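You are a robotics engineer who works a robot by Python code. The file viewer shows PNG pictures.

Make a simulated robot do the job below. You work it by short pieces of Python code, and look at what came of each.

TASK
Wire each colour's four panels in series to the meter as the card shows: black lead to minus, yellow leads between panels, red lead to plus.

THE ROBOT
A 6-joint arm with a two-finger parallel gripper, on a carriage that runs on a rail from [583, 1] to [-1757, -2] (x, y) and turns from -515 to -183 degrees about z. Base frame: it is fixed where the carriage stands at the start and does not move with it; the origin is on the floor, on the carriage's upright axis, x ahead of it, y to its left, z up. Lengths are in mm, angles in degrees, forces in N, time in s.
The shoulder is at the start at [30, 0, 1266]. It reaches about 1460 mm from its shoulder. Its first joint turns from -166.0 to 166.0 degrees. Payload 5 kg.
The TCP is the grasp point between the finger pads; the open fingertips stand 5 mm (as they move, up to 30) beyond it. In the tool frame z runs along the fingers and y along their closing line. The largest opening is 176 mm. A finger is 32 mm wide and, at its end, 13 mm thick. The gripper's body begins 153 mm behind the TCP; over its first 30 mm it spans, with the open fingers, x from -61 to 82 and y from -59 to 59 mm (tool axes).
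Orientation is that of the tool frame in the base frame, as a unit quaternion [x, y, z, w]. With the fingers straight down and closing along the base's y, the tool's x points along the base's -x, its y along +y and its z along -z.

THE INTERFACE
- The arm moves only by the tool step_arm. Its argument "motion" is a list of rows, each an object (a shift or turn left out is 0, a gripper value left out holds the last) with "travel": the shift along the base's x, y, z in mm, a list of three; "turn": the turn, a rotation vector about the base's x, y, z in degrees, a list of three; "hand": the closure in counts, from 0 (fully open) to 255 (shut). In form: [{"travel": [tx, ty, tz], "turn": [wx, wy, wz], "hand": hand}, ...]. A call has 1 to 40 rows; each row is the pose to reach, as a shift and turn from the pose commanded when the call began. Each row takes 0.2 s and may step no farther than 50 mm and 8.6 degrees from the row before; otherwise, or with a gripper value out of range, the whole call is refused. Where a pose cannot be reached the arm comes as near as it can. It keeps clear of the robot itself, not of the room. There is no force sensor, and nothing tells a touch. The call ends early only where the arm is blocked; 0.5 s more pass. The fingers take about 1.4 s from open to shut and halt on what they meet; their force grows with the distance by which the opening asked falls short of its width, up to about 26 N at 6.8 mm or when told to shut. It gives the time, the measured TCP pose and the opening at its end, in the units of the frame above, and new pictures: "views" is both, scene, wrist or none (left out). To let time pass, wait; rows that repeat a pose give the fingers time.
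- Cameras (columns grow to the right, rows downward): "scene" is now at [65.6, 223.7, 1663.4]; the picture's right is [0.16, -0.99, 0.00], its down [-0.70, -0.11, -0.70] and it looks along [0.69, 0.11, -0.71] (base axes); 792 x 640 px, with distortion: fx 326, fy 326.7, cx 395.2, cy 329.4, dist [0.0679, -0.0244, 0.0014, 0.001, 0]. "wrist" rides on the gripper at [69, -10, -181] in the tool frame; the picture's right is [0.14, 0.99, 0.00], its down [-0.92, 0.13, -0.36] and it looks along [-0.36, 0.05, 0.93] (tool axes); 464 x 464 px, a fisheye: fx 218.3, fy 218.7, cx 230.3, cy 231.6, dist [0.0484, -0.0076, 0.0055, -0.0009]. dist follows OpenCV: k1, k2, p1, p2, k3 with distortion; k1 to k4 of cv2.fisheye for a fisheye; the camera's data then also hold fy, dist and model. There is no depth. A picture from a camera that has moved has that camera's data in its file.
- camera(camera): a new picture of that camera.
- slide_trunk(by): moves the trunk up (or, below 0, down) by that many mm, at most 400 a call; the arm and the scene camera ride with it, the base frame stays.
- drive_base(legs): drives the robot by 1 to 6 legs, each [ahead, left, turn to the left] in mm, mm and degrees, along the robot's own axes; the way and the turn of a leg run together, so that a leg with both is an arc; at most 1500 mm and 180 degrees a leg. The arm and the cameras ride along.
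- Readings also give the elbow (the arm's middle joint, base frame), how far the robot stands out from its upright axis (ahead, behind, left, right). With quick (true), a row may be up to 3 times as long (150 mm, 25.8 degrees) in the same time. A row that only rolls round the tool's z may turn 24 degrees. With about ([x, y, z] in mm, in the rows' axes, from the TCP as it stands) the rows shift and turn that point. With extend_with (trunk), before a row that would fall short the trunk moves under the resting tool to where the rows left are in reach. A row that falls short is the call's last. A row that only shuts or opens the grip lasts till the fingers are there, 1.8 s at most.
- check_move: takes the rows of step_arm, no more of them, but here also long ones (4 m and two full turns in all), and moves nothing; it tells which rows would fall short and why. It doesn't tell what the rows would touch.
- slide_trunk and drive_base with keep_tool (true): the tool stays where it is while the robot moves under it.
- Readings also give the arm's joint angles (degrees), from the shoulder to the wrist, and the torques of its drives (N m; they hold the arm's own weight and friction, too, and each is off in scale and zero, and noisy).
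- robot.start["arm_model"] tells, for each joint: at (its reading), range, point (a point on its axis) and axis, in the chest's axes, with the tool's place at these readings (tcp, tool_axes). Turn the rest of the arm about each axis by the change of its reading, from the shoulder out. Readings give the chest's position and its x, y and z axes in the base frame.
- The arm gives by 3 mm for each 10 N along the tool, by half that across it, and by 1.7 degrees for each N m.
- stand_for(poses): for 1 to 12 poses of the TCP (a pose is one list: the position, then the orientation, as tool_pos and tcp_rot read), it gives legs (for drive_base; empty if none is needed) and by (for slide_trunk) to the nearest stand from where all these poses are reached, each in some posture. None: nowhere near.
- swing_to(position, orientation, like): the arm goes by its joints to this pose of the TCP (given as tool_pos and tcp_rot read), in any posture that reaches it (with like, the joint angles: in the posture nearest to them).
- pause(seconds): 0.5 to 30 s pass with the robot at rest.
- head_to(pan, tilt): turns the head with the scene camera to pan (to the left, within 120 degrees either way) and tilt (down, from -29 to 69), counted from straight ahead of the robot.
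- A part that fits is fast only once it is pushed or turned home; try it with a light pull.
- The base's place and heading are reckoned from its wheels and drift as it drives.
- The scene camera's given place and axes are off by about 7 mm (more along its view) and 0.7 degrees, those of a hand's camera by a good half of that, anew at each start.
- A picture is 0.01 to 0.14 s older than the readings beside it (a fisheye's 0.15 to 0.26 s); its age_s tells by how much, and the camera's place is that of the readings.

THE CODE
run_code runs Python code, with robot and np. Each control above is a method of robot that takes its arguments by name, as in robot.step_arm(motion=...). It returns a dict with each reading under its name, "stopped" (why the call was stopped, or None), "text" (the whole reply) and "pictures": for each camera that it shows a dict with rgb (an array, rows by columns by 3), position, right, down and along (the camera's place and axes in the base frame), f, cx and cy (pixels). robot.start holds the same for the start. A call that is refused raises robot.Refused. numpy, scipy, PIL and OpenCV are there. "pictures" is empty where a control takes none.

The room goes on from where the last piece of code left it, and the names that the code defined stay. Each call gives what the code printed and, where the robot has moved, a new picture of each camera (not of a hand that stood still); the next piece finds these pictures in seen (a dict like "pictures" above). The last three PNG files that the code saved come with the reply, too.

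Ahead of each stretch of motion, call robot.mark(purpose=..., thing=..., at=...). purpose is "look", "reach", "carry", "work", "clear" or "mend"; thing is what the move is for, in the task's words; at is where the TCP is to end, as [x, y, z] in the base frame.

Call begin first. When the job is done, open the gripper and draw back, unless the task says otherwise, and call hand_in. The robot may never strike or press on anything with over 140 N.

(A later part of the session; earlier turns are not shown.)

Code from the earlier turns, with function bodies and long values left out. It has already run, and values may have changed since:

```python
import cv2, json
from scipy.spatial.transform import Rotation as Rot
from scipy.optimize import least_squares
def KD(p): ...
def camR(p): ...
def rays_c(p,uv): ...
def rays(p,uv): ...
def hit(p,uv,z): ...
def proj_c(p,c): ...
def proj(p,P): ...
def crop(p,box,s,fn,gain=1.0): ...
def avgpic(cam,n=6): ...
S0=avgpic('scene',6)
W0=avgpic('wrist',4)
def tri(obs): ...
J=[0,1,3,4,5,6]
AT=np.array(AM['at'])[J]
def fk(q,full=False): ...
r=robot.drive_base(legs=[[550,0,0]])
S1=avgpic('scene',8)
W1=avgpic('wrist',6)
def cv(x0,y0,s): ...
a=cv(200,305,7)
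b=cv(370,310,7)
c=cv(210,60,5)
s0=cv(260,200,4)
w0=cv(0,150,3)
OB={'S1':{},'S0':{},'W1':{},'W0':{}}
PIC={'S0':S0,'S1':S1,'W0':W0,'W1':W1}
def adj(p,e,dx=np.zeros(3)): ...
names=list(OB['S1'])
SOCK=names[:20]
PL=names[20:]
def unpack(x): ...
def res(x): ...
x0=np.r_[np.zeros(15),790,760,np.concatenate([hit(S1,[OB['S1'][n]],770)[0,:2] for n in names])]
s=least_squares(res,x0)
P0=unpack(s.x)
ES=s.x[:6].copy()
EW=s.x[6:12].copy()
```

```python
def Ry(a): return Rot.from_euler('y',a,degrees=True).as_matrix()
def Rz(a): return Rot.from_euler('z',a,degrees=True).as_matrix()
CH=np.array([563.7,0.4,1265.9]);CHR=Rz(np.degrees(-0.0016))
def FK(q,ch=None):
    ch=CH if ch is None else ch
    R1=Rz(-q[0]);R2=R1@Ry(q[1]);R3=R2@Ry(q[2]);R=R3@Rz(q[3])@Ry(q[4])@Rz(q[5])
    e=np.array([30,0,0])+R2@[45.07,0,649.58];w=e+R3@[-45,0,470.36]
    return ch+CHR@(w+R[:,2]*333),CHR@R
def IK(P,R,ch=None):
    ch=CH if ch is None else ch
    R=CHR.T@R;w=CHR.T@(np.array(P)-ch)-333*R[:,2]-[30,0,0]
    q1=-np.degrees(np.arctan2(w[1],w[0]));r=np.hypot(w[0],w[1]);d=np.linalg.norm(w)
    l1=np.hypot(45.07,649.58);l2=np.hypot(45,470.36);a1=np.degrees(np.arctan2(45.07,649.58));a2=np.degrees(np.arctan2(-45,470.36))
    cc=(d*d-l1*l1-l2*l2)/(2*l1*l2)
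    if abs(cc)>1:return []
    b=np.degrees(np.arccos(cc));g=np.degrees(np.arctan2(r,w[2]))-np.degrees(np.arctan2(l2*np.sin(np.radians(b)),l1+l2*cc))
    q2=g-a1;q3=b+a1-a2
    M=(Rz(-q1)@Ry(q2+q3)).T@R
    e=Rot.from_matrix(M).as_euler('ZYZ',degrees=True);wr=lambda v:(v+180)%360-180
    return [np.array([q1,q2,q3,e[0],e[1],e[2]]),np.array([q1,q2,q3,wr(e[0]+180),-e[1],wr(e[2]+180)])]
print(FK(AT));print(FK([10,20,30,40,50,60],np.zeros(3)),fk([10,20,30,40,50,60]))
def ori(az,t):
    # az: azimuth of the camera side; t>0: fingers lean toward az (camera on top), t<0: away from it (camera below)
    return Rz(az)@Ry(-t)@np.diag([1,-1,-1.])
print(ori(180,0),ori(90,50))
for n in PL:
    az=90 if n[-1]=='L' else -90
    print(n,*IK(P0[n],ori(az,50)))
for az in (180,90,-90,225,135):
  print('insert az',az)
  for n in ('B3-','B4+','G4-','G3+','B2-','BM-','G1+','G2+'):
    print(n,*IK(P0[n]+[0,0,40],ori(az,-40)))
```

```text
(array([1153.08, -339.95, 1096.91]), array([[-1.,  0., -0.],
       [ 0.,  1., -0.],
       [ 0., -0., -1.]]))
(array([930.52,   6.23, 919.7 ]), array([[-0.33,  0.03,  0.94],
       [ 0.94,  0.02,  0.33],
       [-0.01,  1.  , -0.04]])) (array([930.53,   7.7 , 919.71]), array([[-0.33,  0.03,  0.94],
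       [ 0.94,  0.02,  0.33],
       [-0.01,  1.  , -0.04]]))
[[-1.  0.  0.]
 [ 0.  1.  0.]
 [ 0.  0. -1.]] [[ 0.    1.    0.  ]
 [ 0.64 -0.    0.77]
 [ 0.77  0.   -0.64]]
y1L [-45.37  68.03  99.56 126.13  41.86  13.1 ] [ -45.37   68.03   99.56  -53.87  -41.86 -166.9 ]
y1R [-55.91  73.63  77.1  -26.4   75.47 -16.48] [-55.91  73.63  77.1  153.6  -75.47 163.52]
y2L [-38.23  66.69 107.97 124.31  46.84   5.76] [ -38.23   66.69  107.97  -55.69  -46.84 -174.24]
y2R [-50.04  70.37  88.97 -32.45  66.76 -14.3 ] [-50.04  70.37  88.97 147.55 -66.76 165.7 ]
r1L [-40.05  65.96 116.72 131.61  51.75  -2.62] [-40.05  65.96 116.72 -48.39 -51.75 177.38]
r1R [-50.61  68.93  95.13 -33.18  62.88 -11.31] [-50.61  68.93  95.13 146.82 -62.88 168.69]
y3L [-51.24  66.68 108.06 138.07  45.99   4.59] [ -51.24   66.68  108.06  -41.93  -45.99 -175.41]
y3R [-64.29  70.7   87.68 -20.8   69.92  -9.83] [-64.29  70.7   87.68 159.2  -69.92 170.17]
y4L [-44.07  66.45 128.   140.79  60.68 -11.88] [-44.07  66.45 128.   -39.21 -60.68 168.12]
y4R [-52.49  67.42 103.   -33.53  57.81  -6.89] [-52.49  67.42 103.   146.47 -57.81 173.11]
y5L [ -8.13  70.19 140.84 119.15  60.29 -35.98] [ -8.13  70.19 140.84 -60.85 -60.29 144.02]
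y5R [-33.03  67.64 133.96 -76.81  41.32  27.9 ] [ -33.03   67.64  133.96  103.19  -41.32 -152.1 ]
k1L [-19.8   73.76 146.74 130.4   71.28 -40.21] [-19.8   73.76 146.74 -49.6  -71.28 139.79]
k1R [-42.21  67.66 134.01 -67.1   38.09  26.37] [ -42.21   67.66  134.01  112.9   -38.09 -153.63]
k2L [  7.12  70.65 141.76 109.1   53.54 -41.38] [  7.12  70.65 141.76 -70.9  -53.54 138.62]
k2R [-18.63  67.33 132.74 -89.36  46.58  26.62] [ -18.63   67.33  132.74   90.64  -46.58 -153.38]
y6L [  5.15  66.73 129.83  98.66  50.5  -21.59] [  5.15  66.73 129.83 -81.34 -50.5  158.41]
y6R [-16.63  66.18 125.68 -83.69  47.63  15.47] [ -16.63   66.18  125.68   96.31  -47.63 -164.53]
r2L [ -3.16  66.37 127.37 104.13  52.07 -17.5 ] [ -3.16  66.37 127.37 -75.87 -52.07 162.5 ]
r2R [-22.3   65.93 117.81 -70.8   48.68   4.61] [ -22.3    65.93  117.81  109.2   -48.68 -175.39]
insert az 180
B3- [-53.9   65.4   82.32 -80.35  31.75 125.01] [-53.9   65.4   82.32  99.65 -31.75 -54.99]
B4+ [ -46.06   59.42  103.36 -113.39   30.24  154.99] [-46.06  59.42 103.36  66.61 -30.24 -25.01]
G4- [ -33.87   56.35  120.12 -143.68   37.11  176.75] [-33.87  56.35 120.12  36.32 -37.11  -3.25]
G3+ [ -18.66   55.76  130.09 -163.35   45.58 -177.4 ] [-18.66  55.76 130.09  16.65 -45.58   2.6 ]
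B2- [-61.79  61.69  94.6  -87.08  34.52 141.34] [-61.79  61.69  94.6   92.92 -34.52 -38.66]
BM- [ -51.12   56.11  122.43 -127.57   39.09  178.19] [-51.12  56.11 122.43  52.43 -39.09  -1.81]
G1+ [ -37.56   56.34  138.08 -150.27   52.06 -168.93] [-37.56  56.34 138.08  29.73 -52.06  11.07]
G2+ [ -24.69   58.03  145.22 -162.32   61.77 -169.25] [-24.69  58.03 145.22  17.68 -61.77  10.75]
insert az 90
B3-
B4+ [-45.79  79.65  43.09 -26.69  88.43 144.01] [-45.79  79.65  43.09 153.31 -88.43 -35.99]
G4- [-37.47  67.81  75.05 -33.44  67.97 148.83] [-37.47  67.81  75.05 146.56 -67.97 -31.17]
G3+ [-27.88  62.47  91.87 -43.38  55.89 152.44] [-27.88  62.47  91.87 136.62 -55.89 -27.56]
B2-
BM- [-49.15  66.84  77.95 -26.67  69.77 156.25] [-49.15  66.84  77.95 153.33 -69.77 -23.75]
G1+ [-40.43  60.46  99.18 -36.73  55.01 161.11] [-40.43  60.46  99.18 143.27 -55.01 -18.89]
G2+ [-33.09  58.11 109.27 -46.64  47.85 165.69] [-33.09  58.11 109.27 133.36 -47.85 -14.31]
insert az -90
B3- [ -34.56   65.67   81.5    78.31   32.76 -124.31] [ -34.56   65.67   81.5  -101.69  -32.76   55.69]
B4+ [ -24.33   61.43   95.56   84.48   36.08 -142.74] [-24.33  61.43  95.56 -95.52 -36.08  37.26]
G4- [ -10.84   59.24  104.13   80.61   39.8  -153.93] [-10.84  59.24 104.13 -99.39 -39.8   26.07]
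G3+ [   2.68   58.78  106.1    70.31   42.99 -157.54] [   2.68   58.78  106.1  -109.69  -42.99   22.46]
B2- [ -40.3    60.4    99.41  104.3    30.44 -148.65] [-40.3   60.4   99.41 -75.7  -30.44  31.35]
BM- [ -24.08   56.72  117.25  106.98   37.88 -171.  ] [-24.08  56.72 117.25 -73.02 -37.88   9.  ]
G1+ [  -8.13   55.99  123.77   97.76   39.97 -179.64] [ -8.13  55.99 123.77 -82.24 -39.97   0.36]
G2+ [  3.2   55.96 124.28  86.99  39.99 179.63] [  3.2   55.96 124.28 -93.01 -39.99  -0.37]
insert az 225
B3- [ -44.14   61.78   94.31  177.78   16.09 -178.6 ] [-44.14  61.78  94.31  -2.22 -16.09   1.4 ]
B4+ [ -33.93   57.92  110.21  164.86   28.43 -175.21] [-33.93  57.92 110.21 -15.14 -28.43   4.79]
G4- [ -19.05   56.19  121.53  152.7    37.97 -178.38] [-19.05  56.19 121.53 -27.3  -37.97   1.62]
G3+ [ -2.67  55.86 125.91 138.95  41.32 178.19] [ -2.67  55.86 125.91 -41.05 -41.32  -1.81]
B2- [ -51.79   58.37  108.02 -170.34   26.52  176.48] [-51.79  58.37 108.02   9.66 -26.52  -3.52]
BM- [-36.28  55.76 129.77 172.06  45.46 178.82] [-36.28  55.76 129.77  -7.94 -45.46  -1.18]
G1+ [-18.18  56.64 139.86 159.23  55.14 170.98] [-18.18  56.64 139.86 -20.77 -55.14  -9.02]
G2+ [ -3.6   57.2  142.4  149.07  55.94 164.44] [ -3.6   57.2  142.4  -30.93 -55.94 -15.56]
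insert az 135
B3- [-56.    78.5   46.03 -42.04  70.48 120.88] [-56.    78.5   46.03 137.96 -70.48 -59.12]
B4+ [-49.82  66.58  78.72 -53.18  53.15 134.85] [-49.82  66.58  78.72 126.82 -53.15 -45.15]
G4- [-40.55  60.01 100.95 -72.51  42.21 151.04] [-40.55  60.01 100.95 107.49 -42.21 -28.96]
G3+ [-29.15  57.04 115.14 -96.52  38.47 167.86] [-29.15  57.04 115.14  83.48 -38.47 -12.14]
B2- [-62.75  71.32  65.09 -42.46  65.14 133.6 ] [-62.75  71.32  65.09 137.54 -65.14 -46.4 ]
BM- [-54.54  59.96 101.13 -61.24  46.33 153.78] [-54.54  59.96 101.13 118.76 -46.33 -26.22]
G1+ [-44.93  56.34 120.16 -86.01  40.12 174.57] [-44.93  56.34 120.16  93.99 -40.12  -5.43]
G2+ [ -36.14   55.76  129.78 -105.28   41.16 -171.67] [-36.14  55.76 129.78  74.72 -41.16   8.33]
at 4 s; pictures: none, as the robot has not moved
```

```python
def qR(q): return Rot.from_quat(q).as_matrix()
ST={'P':np.array(r['tool_pos']),'R':qR(r['tcp_rot']),'last':r}
def cur_q(): return np.array(ST['last']['joint angles'])[J]
def sm(x): x=np.clip(x,0,1); return x*x*(3-2*x)
def bez(C,t):
    C=[np.array(c,float) for c in C]
    while len(C)>1:C=[(1-t)*a+t*b for a,b in zip(C[:-1],C[1:])]
    return C[0]
def solve_arm(P,qw,q0):
    q=np.r_[q0[:3],qw]
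    for i in range(12):
        e=P-FK(q)[0]
        if np.abs(e).max()<1e-3:break
        Jm=np.array([(FK(q+np.eye(6)[k]*.01)[0]-FK(q)[0])/.01 for k in range(3)]).T
        q[:3]+=np.linalg.solve(Jm,e)
    return q
def dense(C,R0,R1,b0,b1,t0=.15,t1=.85,n=160):
    f=C if callable(C) else (lambda t:bez(C,t))
    qa=IK(f(t0),R0)[b0];qb=IK(f(t1),R1)[b1];out=[];q=qa.copy()
    for t in np.linspace(0,1,n+1):
        P=f(t)
        if t<=t0:out.append((P,R0,IK(P,R0)[b0]))
        elif t>=t1:out.append((P,R1,IK(P,R1)[b1]))
        else:
            u=(t-t0)/(t1-t0);u=.5*u+.5*sm(u)
            q=solve_arm(P,qa[3:]+(qb[3:]-qa[3:])*u,q);out.append((P,FK(q)[1],q.copy()))
    return out
def ang(A,B): return np.degrees(np.linalg.norm(Rot.from_matrix(A@B.T).as_rotvec()))
def sample(D,mm=40,dg=7.5,ramp=2.0):
    d=[0]+[np.hypot(np.linalg.norm(b[0]-a[0])/mm,0)if False else max(np.linalg.norm(b[0]-a[0])/mm,ang(a[1],b[1])/dg,np.abs(b[2]-a[2]).max()/11) for a,b in zip(D[:-1],D[1:])]
    s=np.cumsum(d);n=int(np.ceil(s[-1]+ramp))
    v=np.array([min(1,(i+.7)/(ramp+.7),(n-i-.4)/(ramp+.7)) for i in range(n)]);u=np.cumsum(v)/v.sum()*s[-1];out=[]
    for x in u:
        k=min(max(np.searchsorted(s,x),1),len(s)-1);w=min(1,(x-s[k-1])/max(s[k]-s[k-1],1e-9));A,B=D[k-1],D[k]
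        out.append((A[0]+(B[0]-A[0])*w,Rot.from_rotvec(Rot.from_matrix(B[1]@A[1].T).as_rotvec()*w).as_matrix()@A[1],A[2]+(B[2]-A[2])*w))
    return out
def rows(path,hand=None):
    out=[]
    for i,e in enumerate(path):
        d={'travel':[float(v) for v in e[0]-ST['P']],'turn':[float(v) for v in np.degrees(Rot.from_matrix(e[1]@ST['R'].T).as_rotvec())]}
        h=hand[i] if isinstance(hand,(list,tuple)) else hand
        if h is not None:d['hand']=int(h)
        out.append(d)
    return out
def go(path,hand=None,quiet=False):
    r=robot.step_arm(motion=rows(path,hand));ST['last']=r
    if r['stopped']:
        print('STOPPED',r['text']);ST['P']=np.array(r['tool_pos']);ST['R']=qR(r['tcp_rot']);raise RuntimeError('stopped')
    ST['P']=np.array(path[-1][0],float);ST['R']=path[-1][1]
    if not quiet:print('t',r['time_s'],'pos',r['tool_pos'],'err',np.array(r['tool_pos'])-ST['P'],'rot',np.degrees(Rot.from_matrix(qR(r['tcp_rot'])@ST['R'].T).as_rotvec()),'w',r['grip_width'],'q',cur_q(),'chest',r['chest position'])
    return r
def br(): return 0 if cur_q()[3+1]>0 else 1
def show(path):
    for e in path:print(e[0],e[1][:,2],e[2])
print(hit(adj(S1,ES),[a(357,519),b(557,680),b(580,184),a(609,86)],826),hit(adj(S1,ES),[b(686,632),(618,420),(172,467),(670,557),a(497,62)],795))
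R1=ori(-97,50);Pg=P0['y6R']+[0,0,25]+ -R1[:,2]*20
Pp=Pg+[0,0,55]
path=sample(dense([ST['P'],ST['P']+[-30,100,0],Pp+[0,0,90],Pp],ST['R'],R1,0,0,0,.9));show(path)
print(robot.check_move(motion=rows(path))['text'])
```

```text
[[1173.99  760.6   826.  ]
 [1171.76  143.7   826.  ]
 [1463.3   143.38  826.  ]
 [1460.87  762.08  826.  ]] [[1225.56   85.59  795.  ]
 [1232.71 -341.17  795.  ]
 [ 902.56  845.58  795.  ]
 [ 901.64 -343.63  795.  ]
 [1500.07  850.42  795.  ]]
[1148.64 -330.61 1096.76] [-0.02 -0.   -1.  ] [ 30.36  30.01 118.21  -1.32  32.43 -30.57]
[1143.55 -308.72 1093.89] [-0.06 -0.02 -1.  ] [ 27.83  29.93 119.08  -4.89  33.37 -28.87]
[1138.6  -280.02 1086.52] [-0.12 -0.06 -0.99] [ 23.87  30.43 119.95 -10.58  34.87 -26.16]
[1135.5  -255.33 1077.45] [-0.17 -0.11 -0.98] [ 19.91  31.36 120.57 -16.16  36.34 -23.5 ]
[1133.45 -233.18 1067.37] [-0.22 -0.17 -0.96] [ 15.97  32.58 121.1  -21.61  37.78 -20.9 ]
[1132.07 -212.84 1056.53] [-0.25 -0.24 -0.94] [ 12.04  34.03 121.64 -26.92  39.18 -18.37]
[1131.17 -193.9  1045.02] [-0.27 -0.31 -0.91] [  8.16  35.68 122.19 -32.11  40.55 -15.9 ]
[1130.63 -176.09 1032.81] [-0.28 -0.38 -0.88] [  4.34  37.53 122.79 -37.2   41.89 -13.47]
[1130.36 -159.21 1019.83] [-0.28 -0.46 -0.85] [  0.59  39.56 123.43 -42.21  43.21 -11.09]
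[1130.33 -143.1  1005.9 ] [-0.26 -0.53 -0.81] [ -3.07  41.8  124.12 -47.14  44.51  -8.74]
[1130.49 -127.67  990.67] [-0.23 -0.6  -0.77] [ -6.62  44.25 124.82 -52.04  45.8   -6.4 ]
[1130.81 -112.86  973.58] [-0.2  -0.66 -0.73] [-10.04  46.97 125.51 -56.91  47.09  -4.08]
[1131.29  -98.7   953.36] [-0.15 -0.71 -0.69] [-13.31  50.08 126.1  -61.8   48.38  -1.75]
[1131.88  -86.04  927.32] [-0.1  -0.76 -0.65] [-16.24  53.79 126.36 -66.53  49.62   0.5 ]
[1132.19  -80.71  904.93] [-0.09 -0.76 -0.64] [-16.91  56.13 125.63 -67.56  49.31   2.12]
[1132.22  -80.23  896.22] [-0.09 -0.76 -0.64] [-16.95  56.98 125.33 -67.96  49.1    2.8 ]
every row is in reach
at 4 s; pictures: scene, wrist
```

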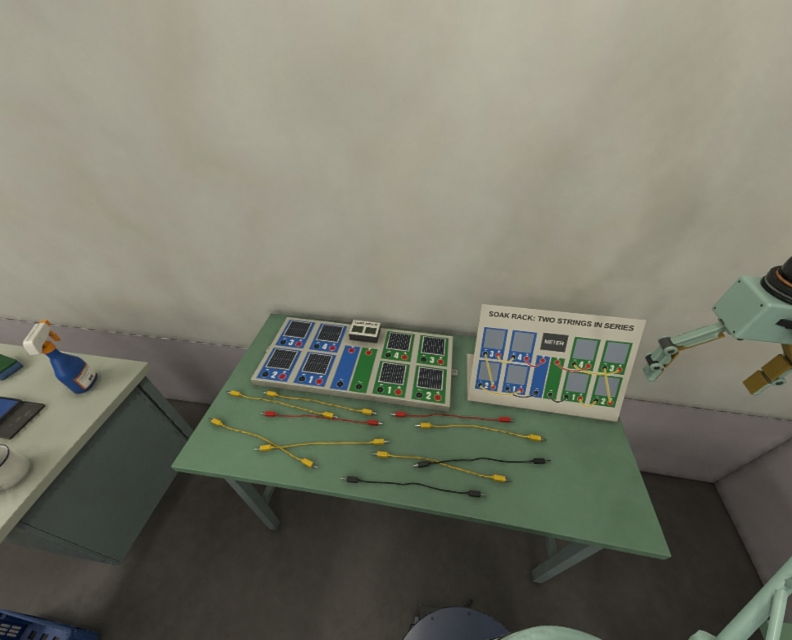

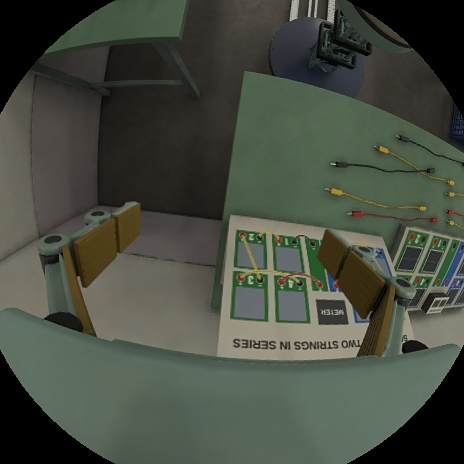

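```python
WP={'W0':W0,'W1':W1};WR={'W0':robot.start,'W1':r}
def snap(name,n=5,cam='wrist'):
    rs=[robot.camera(camera=cam) for i in range(n+1)][1:]
    q=dict(rs[-1]['pictures'][cam]);q['rgb']=np.mean([x['pictures'][cam]['rgb'].astype(float) for x in rs],0)
    rr=rs[-1] if 'tool_pos' in rs[-1] else ST['last']
    q['P']=np.array(rr['tool_pos']);q['R']=qR(rr['tcp_rot']);q['w']=rr['grip_width'];q['cmdP']=ST['P'].copy();q['cmdR']=ST['R'].copy();q['q']=cur_q()
    WP[name]=q;return q
robot.mark(purpose="reach",thing="yellow lead, first plug",at=[1132,-82,840])
D=dense([ST['P'],ST['P']+[-30,100,0],Pp+[0,0,90],Pp],ST['R'],R1,0,0,0,.9)
go(sample(D[:73],ramp=1.2),hand=200);snap('a1')
go(sample(D[72:],ramp=1.2));snap('a2')
print(robot.camera(camera='wrist')['text'])
crop(WP['a1'],(0,0,464,400),3,'a.png',1.3);crop(WP['a2'],(80,60,380,360),4,'b.png',1.3)
```

```text
t 5.6 pos [1131.9, -188.2, 1041.4] err [ 0.91  0.72 -0.35] rot [-0.31  0.11  0.4 ] w 38.1 q [  6.9  36.4 122.2 -33.9  41.1 -15.1] chest [563.6, 0.3, 1266.0]
t 7.9 pos [1132.0, -80.2, 895.5] err [-0.22  0.03 -0.72] rot [-0.29  0.21  0.11] w 38.1 q [-17.   57.1 125.3 -68.   49.4   2.7] chest [564.1, 0.3, 1266.0]
taken
at 8 s; pictures: scene, wrist, a.png, b.png
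```

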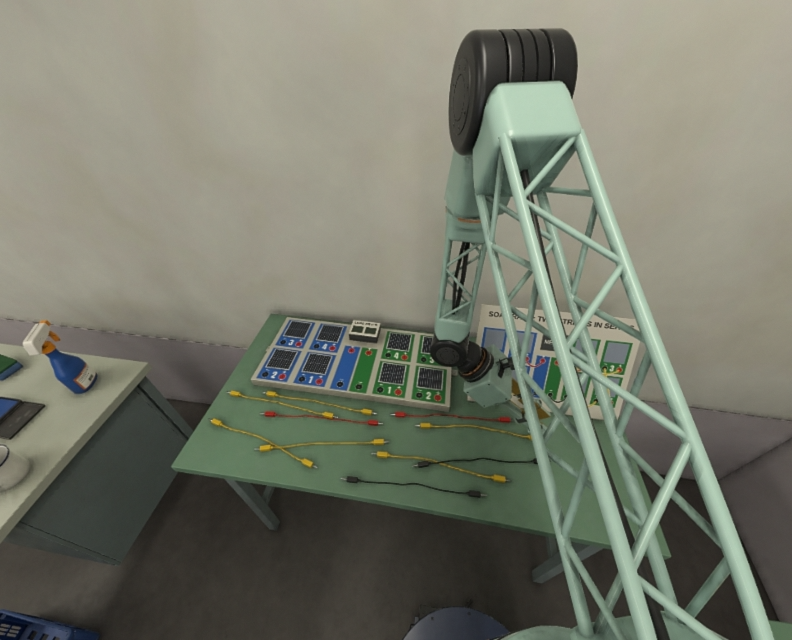

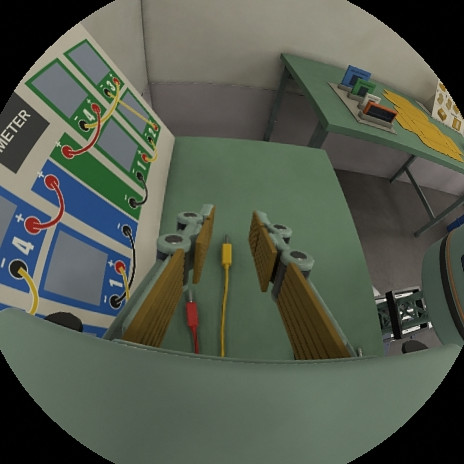

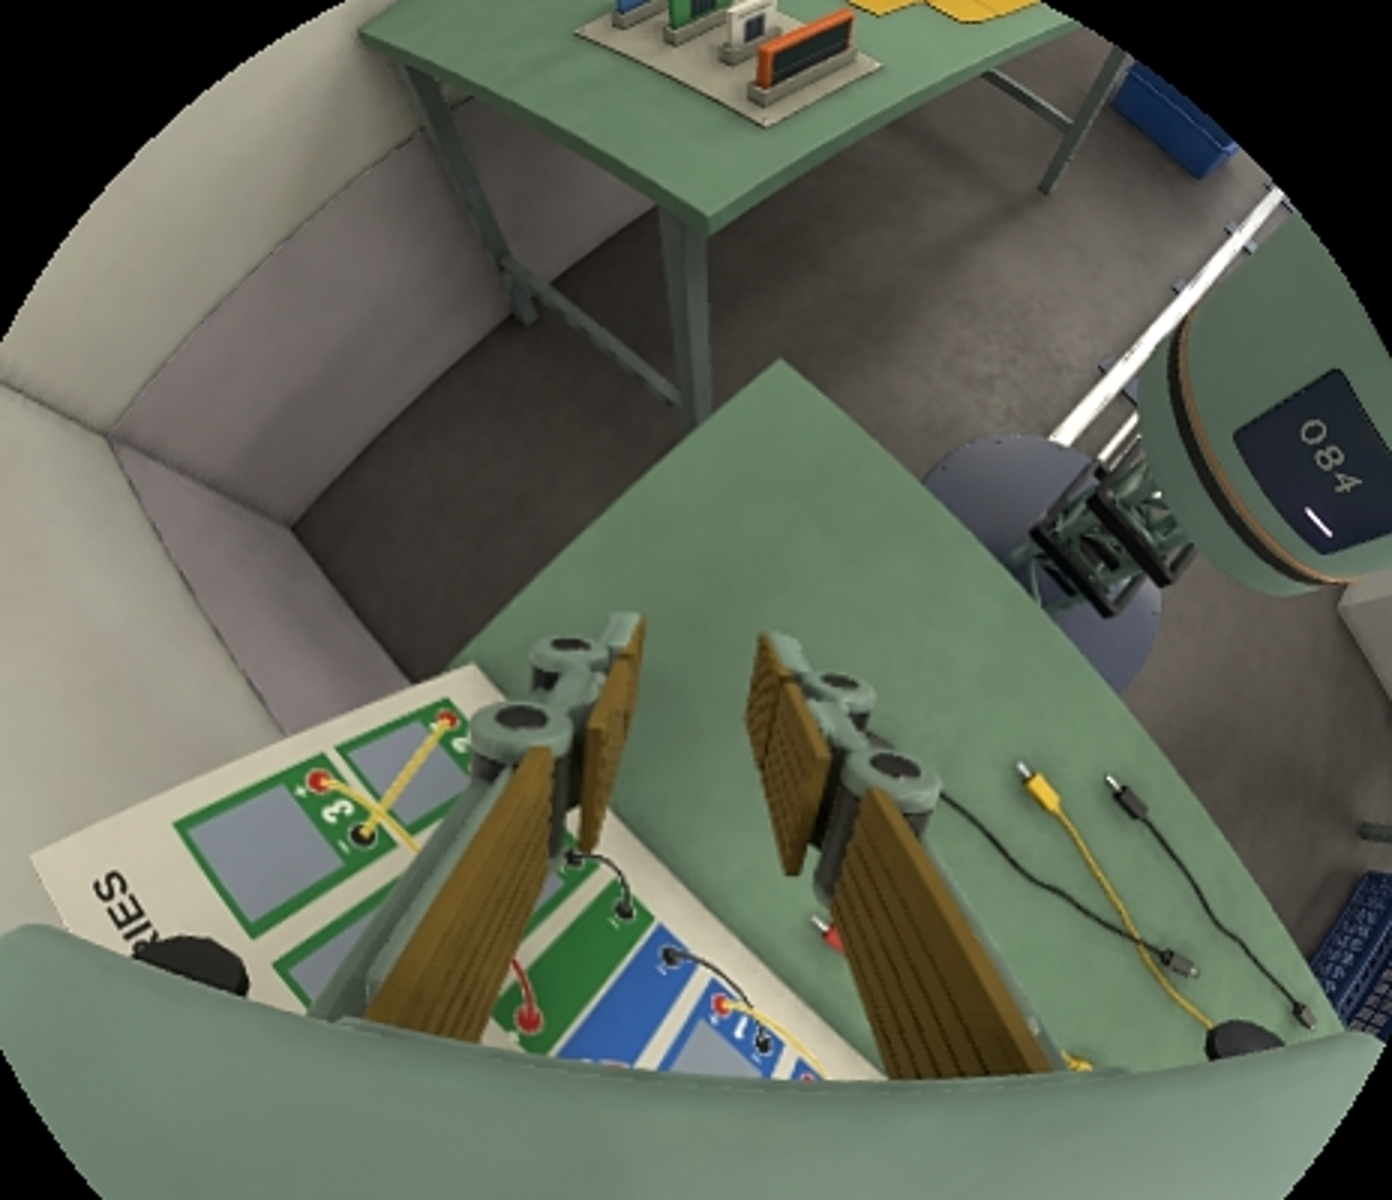

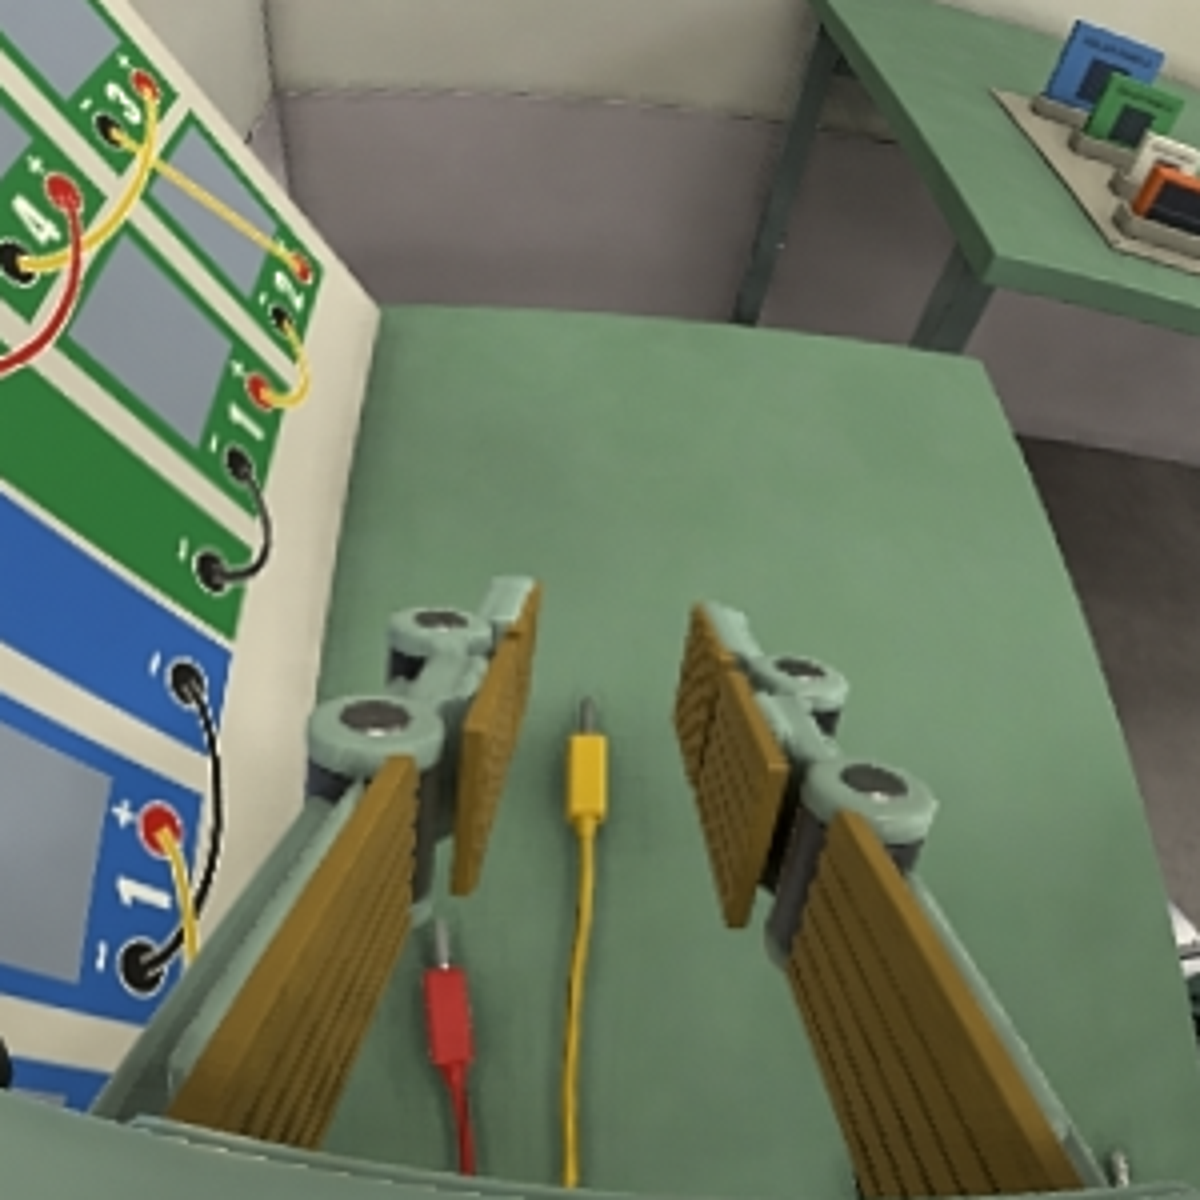

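```python
for k in ('W0','W1'):
    rr=WR[k];WP[k].update(P=np.array(rr['tool_pos']),R=qR(rr['tcp_rot']),w=176)
for k,p in WP.items():
    print(k,p['R'].T@(p['position']-p['P']),np.degrees(Rot.from_matrix(p['R'].T@camR(p)).as_rotvec()))
a1=cv(0,0,3);a2=cv(80,60,4)
OB['a1']={'cG2+':a1(447,720),'cG3+':a1(319,780),'cG3-':a1(363,833),'cG1-':a1(572,858),'cGM-':a1(625,910),'cGM+':a1(529,1020),'cBM-':a1(670,956),'cB1+':a1(720,1004),'cB1-':a1(763,1044),'tFR':a1(780,358),'cBR':a1(473,662),'y5R':a1(1041,793),'k1R':a1(1130,803),'k2L':a1(1180,965),'oT':a1(707,217)}
OB['a2']={'cG3+':a2(145,87),'cG3-':a2(109,130),'cG4+':a2(63,190),'cG4-':a2(16,262),'cG2+':a2(301,266),'cG2-':a2(281,317),'cG1+':a2(258,390),'cG1-':a2(238,464),'cGM-':a2(211,571),'cBM-':a2(185,683),'cB1+':a2(160,830),'cB1-':a2(141,967),'cBR':a2(381,307),'tFR':a2(981,358),'oT':a2(995,255),'y6R':a2(586,778),'r2R':a2(448,1017)}
OB['W1'].update({'cG2+':c(162,875),'cG2-':c(247,887),'cG1+':c(342,899),'cG1-':c(421,908),'cGM-':c(513,917),'cG3+':c(153,1089),'cG3-':c(249,1101),'cG4+':c(358,1108),'cG4-':c(446,1115),'cGM+':c(548,1124),'tFR':c(172,54),'cBR':c(101,772)})
OB['S1'].update({'cB1-':b(962,550),'cB1+':b(1052,563),'cBM-':b(1163,577),'cGM-':b(1261,591),'cG1-':b(1375,605),'cGM+':b(1311,366)})
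OB['W0'].update({'tFR':w0(637,441),'oT':w0(480,318)})
PIC.update(a1=WP['a1'],a2=WP['a2'])
from scipy.sparse import lil_matrix
def BA(verbose=True):
    global ES,EW,PX,ZS,ZP,DP
    cnt={}
    for o in OB.values():
        for n in o:cnt[n]=cnt.get(n,0)+1
    nm=[n for n in cnt if cnt[n]>1];ix={n:i for i,n in enumerate(nm)};ks=list(OB);nb=17+6*len(ks)
    X0=[tri([(PIC[k],OB[k][n]) for k in OB if n in OB[k]])[0] for n in nm]
    iS=[ix[n] for n in nm if n in SOCK];iP=[ix[n] for n in nm if n in PL]
    def res(x,det=False):
        X=x[nb:].reshape(-1,3);out=[x[:3]/4,x[3:6]/.4,x[6:9]/2.5,x[9:12]/.25,x[12:15]/[4,1.5,.5],(X[iS,2]-x[15])/.1,(X[iP,2]-x[16])/.5];dd={}
        for j,k in enumerate(ks):
            e=x[17+6*j:23+6*j];out.append(e/[.3,.3,.3,.06,.06,.06]);o=[n for n in OB[k] if n in ix]
            q=adj(PIC[k],(x[:6] if k[0]=='S' else x[6:12])+e,x[12:15] if k in('S0','W0') else np.zeros(3))
            d=proj(q,X[[ix[n] for n in o]])-np.array([OB[k][n] for n in o]);dd[k]=dict(zip(o,d));out.append((d/.35).ravel())
        return dd if det else np.concatenate(out)
    s=least_squares(res,np.r_[np.zeros(15),826,803,np.zeros(6*len(ks)),np.ravel(X0)],loss='soft_l1',x_scale='jac')
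    ES,EW,ZS,ZP=s.x[:6],s.x[6:12],s.x[15],s.x[16];PX=dict(zip(nm,s.x[nb:].reshape(-1,3)));DP=dict(zip(ks,s.x[17:nb].reshape(-1,6)))
    print('ES',ES,'EW',EW,'drive',s.x[12:15],'ZS',ZS,'ZP',ZP);print('sd',np.sqrt(np.diag(np.linalg.inv(s.jac.T@s.jac)))[:17])
    for k,d in res(s.x,True).items():print(k,round(float(np.sqrt(np.mean(np.square(list(d.values()))))),2),DP[k],{n:v for n,v in d.items() if np.abs(v).max()>.8})
BA()
for n in ('tFR','cBR','y6R','r2R','G3+','B2-'):print(n,PX[n])
crop(WP['a2'],(185,190,295,300),12,'a.png',1.5)
```

```text
W0 [  67.68  -10.94 -179.5 ] [-17.42 -15.26  80.89]
W1 [  68.36   -9.67 -180.9 ] [-17.49 -15.15  80.9 ]
a1 [  70.03   -9.12 -179.49] [-17.44 -15.12  81.05]
a2 [  70.61   -8.6  -181.77] [-17.34 -15.35  81.04]
ES [ 3.56 -3.34 -3.79  0.57  0.12 -0.31] EW [-2.8  -2.63 -2.65 -0.35  0.05 -0.2 ] drive [-3.24 -0.5   0.18] ZS 829.5657235248974 ZP 806.1910952457514
sd [3.8  3.18 4.14 0.14 0.16 0.15 2.65 1.54 3.22 0.15 0.1  0.18 3.68 1.34 0.53 4.36 4.38]
S1 0.14 [-0.01 -0.01 -0.01  0.    0.01  0.03] {}
S0 0.18 [ 0.03 -0.01 -0.    0.01 -0.   -0.04] {}
W1 0.18 [ 0.12 -0.18  0.06  0.09  0.01 -0.09] {}
W0 1.11 [ 0.01  0.   -0.06  0.    0.01 -0.08] {'oT': array([-4.  ,  0.27])}
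a1 0.22 [-0.52  0.12 -0.06 -0.16 -0.37  0.21] {}
a2 0.15 [ 0.12  0.02  0.02 -0.01  0.08  0.03] {}
tFR [ 903.99 -349.53  796.66]
cBR [1222.91 -333.96  805.31]
y6R [1128.83  -97.02  806.29]
r2R [1171.12  -19.69  806.25]
G3+ [1336.91  177.7   829.56]
B2- [1197.11  726.11  829.57]
at 8 s; pictures: a.png
```

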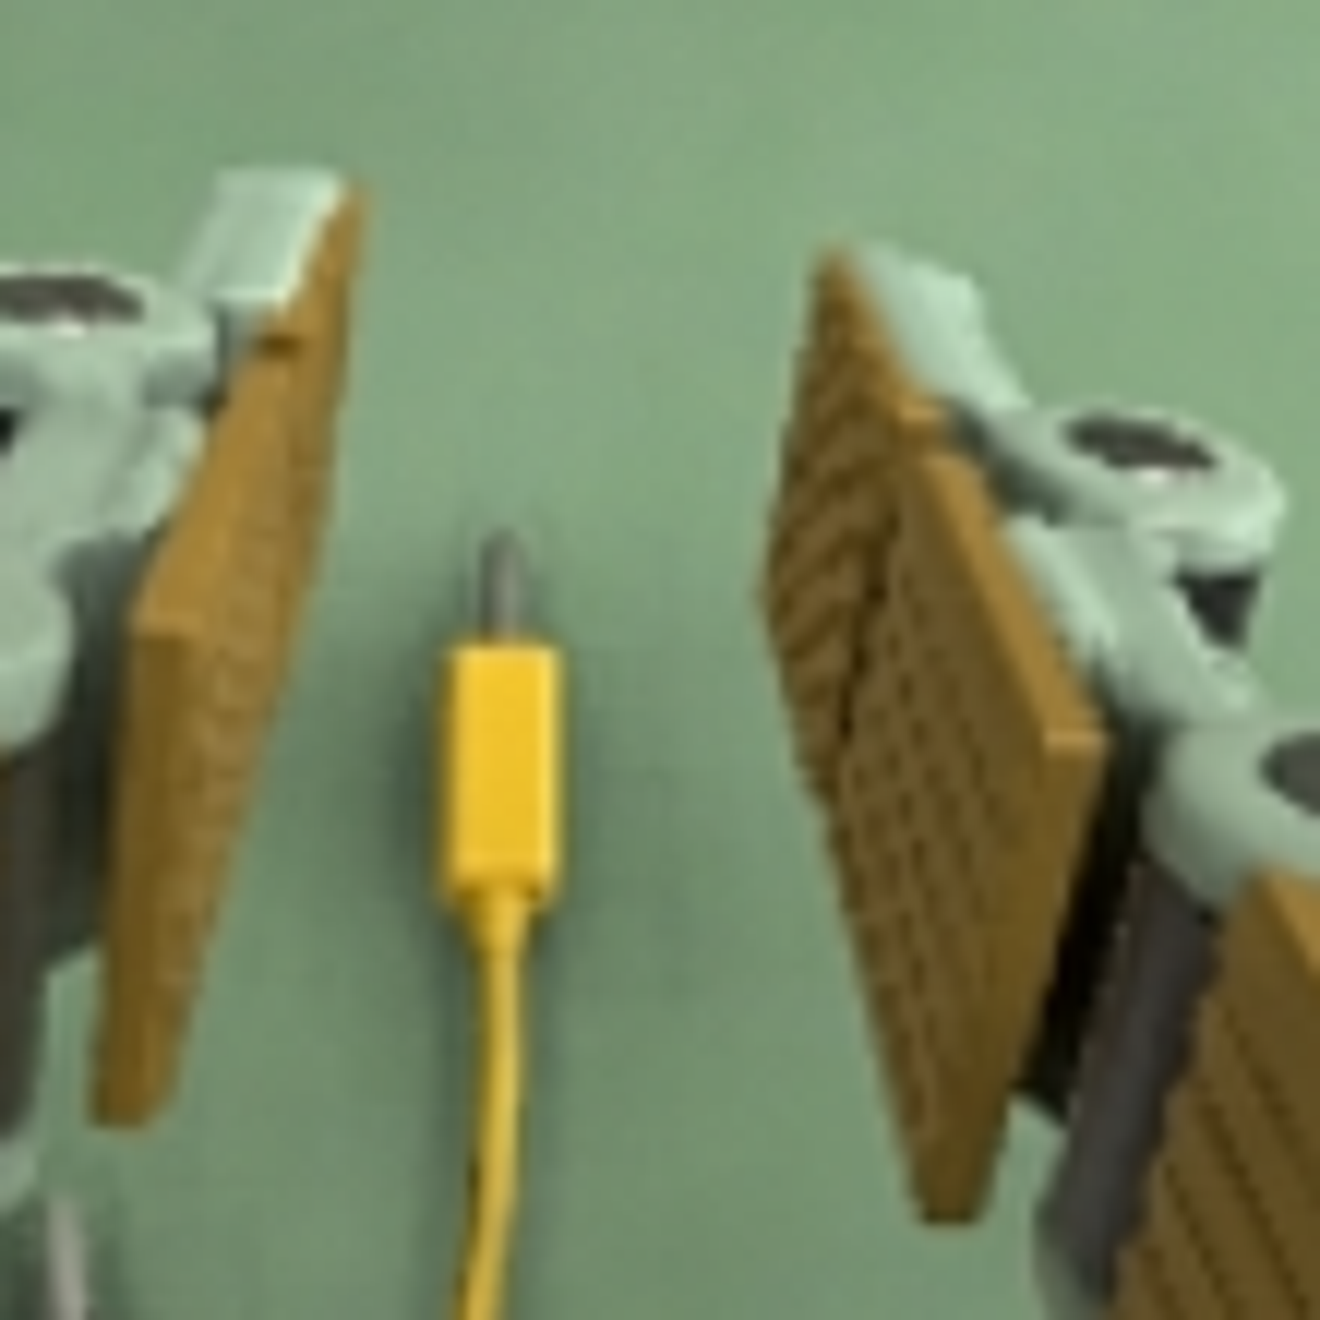

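```python
print(seen['scene']['position'],seen['wrist']['position'],WP['a2']['position'],WP['a2']['P'],ST['P'])
for i in range(3):
    rr=robot.camera(camera='wrist');p=rr['pictures']['wrist'];print(list(rr.keys()),p['position'],p['along'].tolist(),p['age_s'])
n2=snap('a2b');g=lambda p:np.float32(p['rgb'].mean(2))
print(cv2.phaseCorrelate(g(n2)[60:300,0:150],g(WP['a2'])[60:300,0:150]))
del OB['W0']['oT'];BA()
MT=np.array([69,-10,-181.]);MR=Rot.from_rotvec(np.radians([-17.42,-15.22,80.97])).as_matrix()
def tcam(): # wrist camera in the tool frame
    p=dict(WP['a2']);p['position']=MT;p['right'],p['down'],p['along']=MR.T;return adj(p,EW)
def hity(p,uv,y):
    d=rays(p,uv);o=p['position'];return o+d*((y-o[1])/d[:,1])[:,None]
def hitx(p,uv,x):
    d=rays(p,uv);o=p['position'];return o+d*((x-o[0])/d[:,0])[:,None]
z=cv(185,190,12);T=tcam()
print('upper tip corners',hitx(T,[z(366,188),z(815,248)],16));print('lower tip corners',hitx(T,[z(326,540),z(757,590)],-16))
print('mid pad rear upper',hitx(T,[z(190,637),z(1050,745)],16),'lower',hitx(T,[z(165,1125),z(920,1220)],-16))
q=adj(WP['a2'],EW)
print(hit(q,[z(445,645),z(563,645),z(443,885),z(558,885)],ZP+6),hit(q,[z(503,530),z(500,950)],ZP))
```

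```text
[ 628.7  223.8 1663.5] [1152.4   12.8 1065.9] [1152.4   12.8 1065.9] [1132.   -80.2  895.5] [1132.22  -80.23  896.22]
['stopped', 'text', 'taken', 'pictures'] [1152.4   12.8 1065.9] [-0.1077, -0.4782, -0.8716] 0.231
['stopped', 'text', 'taken', 'pictures'] [1152.4   12.8 1065.9] [-0.1077, -0.4782, -0.8716] 0.231
['stopped', 'text', 'taken', 'pictures'] [1152.4   12.8 1065.9] [-0.1077, -0.4782, -0.8716] 0.231
((0.0004911024586533586, 0.001641265996639163), 0.9988762810495164)
ES [ 3.18 -2.9  -3.91  0.56  0.13 -0.35] EW [-2.45 -2.08 -2.82 -0.25  0.08 -0.22] drive [-2.87 -0.33  0.14] ZS 829.7220160689895 ZP 806.47777984062
sd [3.68 3.11 4.14 0.14 0.16 0.15 2.56 1.5  3.24 0.15 0.1  0.18 3.49 1.31 0.51 4.24 4.25]
S1 0.14 [-0.03 -0.01 -0.01  0.   -0.    0.03] {}
S0 0.19 [ 0.04 -0.01 -0.01  0.01  0.01 -0.03] {}
W1 0.18 [ 0.1  -0.18  0.07  0.08 -0.01 -0.12] {}
W0 0.33 [ 0.03 -0.   -0.04 -0.    0.02 -0.03] {}
a1 0.23 [-0.61  0.12 -0.09 -0.16 -0.38  0.17] {}
a2 0.12 [0.13 0.02 0.03 0.   0.09 0.02] {}
upper tip corners [[ 16.   -20.15  24.93]
 [ 16.    17.28  26.03]]
lower tip corners [[-16.   -19.89  26.54]
 [-16.    18.09  28.31]]
mid pad rear upper [[ 16.   -22.97 -64.71]
 [ 16.    20.98 -64.2 ]] lower [[-16.   -22.16 -61.3 ]
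 [-16.    21.2  -61.89]]
[[1134.96 -109.42  812.48]
 [1122.05 -109.76  812.48]
 [1135.43  -81.78  812.48]
 [1123.37  -81.97  812.48]] [[1127.74 -126.9   806.48]
 [1129.    -76.76  806.48]]
at 8 s; pictures: none, as the robot has not moved
```

```python
Wm=(W0['rgb']+W1['rgb'])/2
crop(W1,(60,190,160,290),12,'a.png',1.5);crop(W0,(305,215,405,325),12,'b.png',1.5);crop(WP['a1'],(175,195,295,300),11,'c.png',1.5)
```

```text
at 8 s; pictures: a.png, b.png, c.png
```

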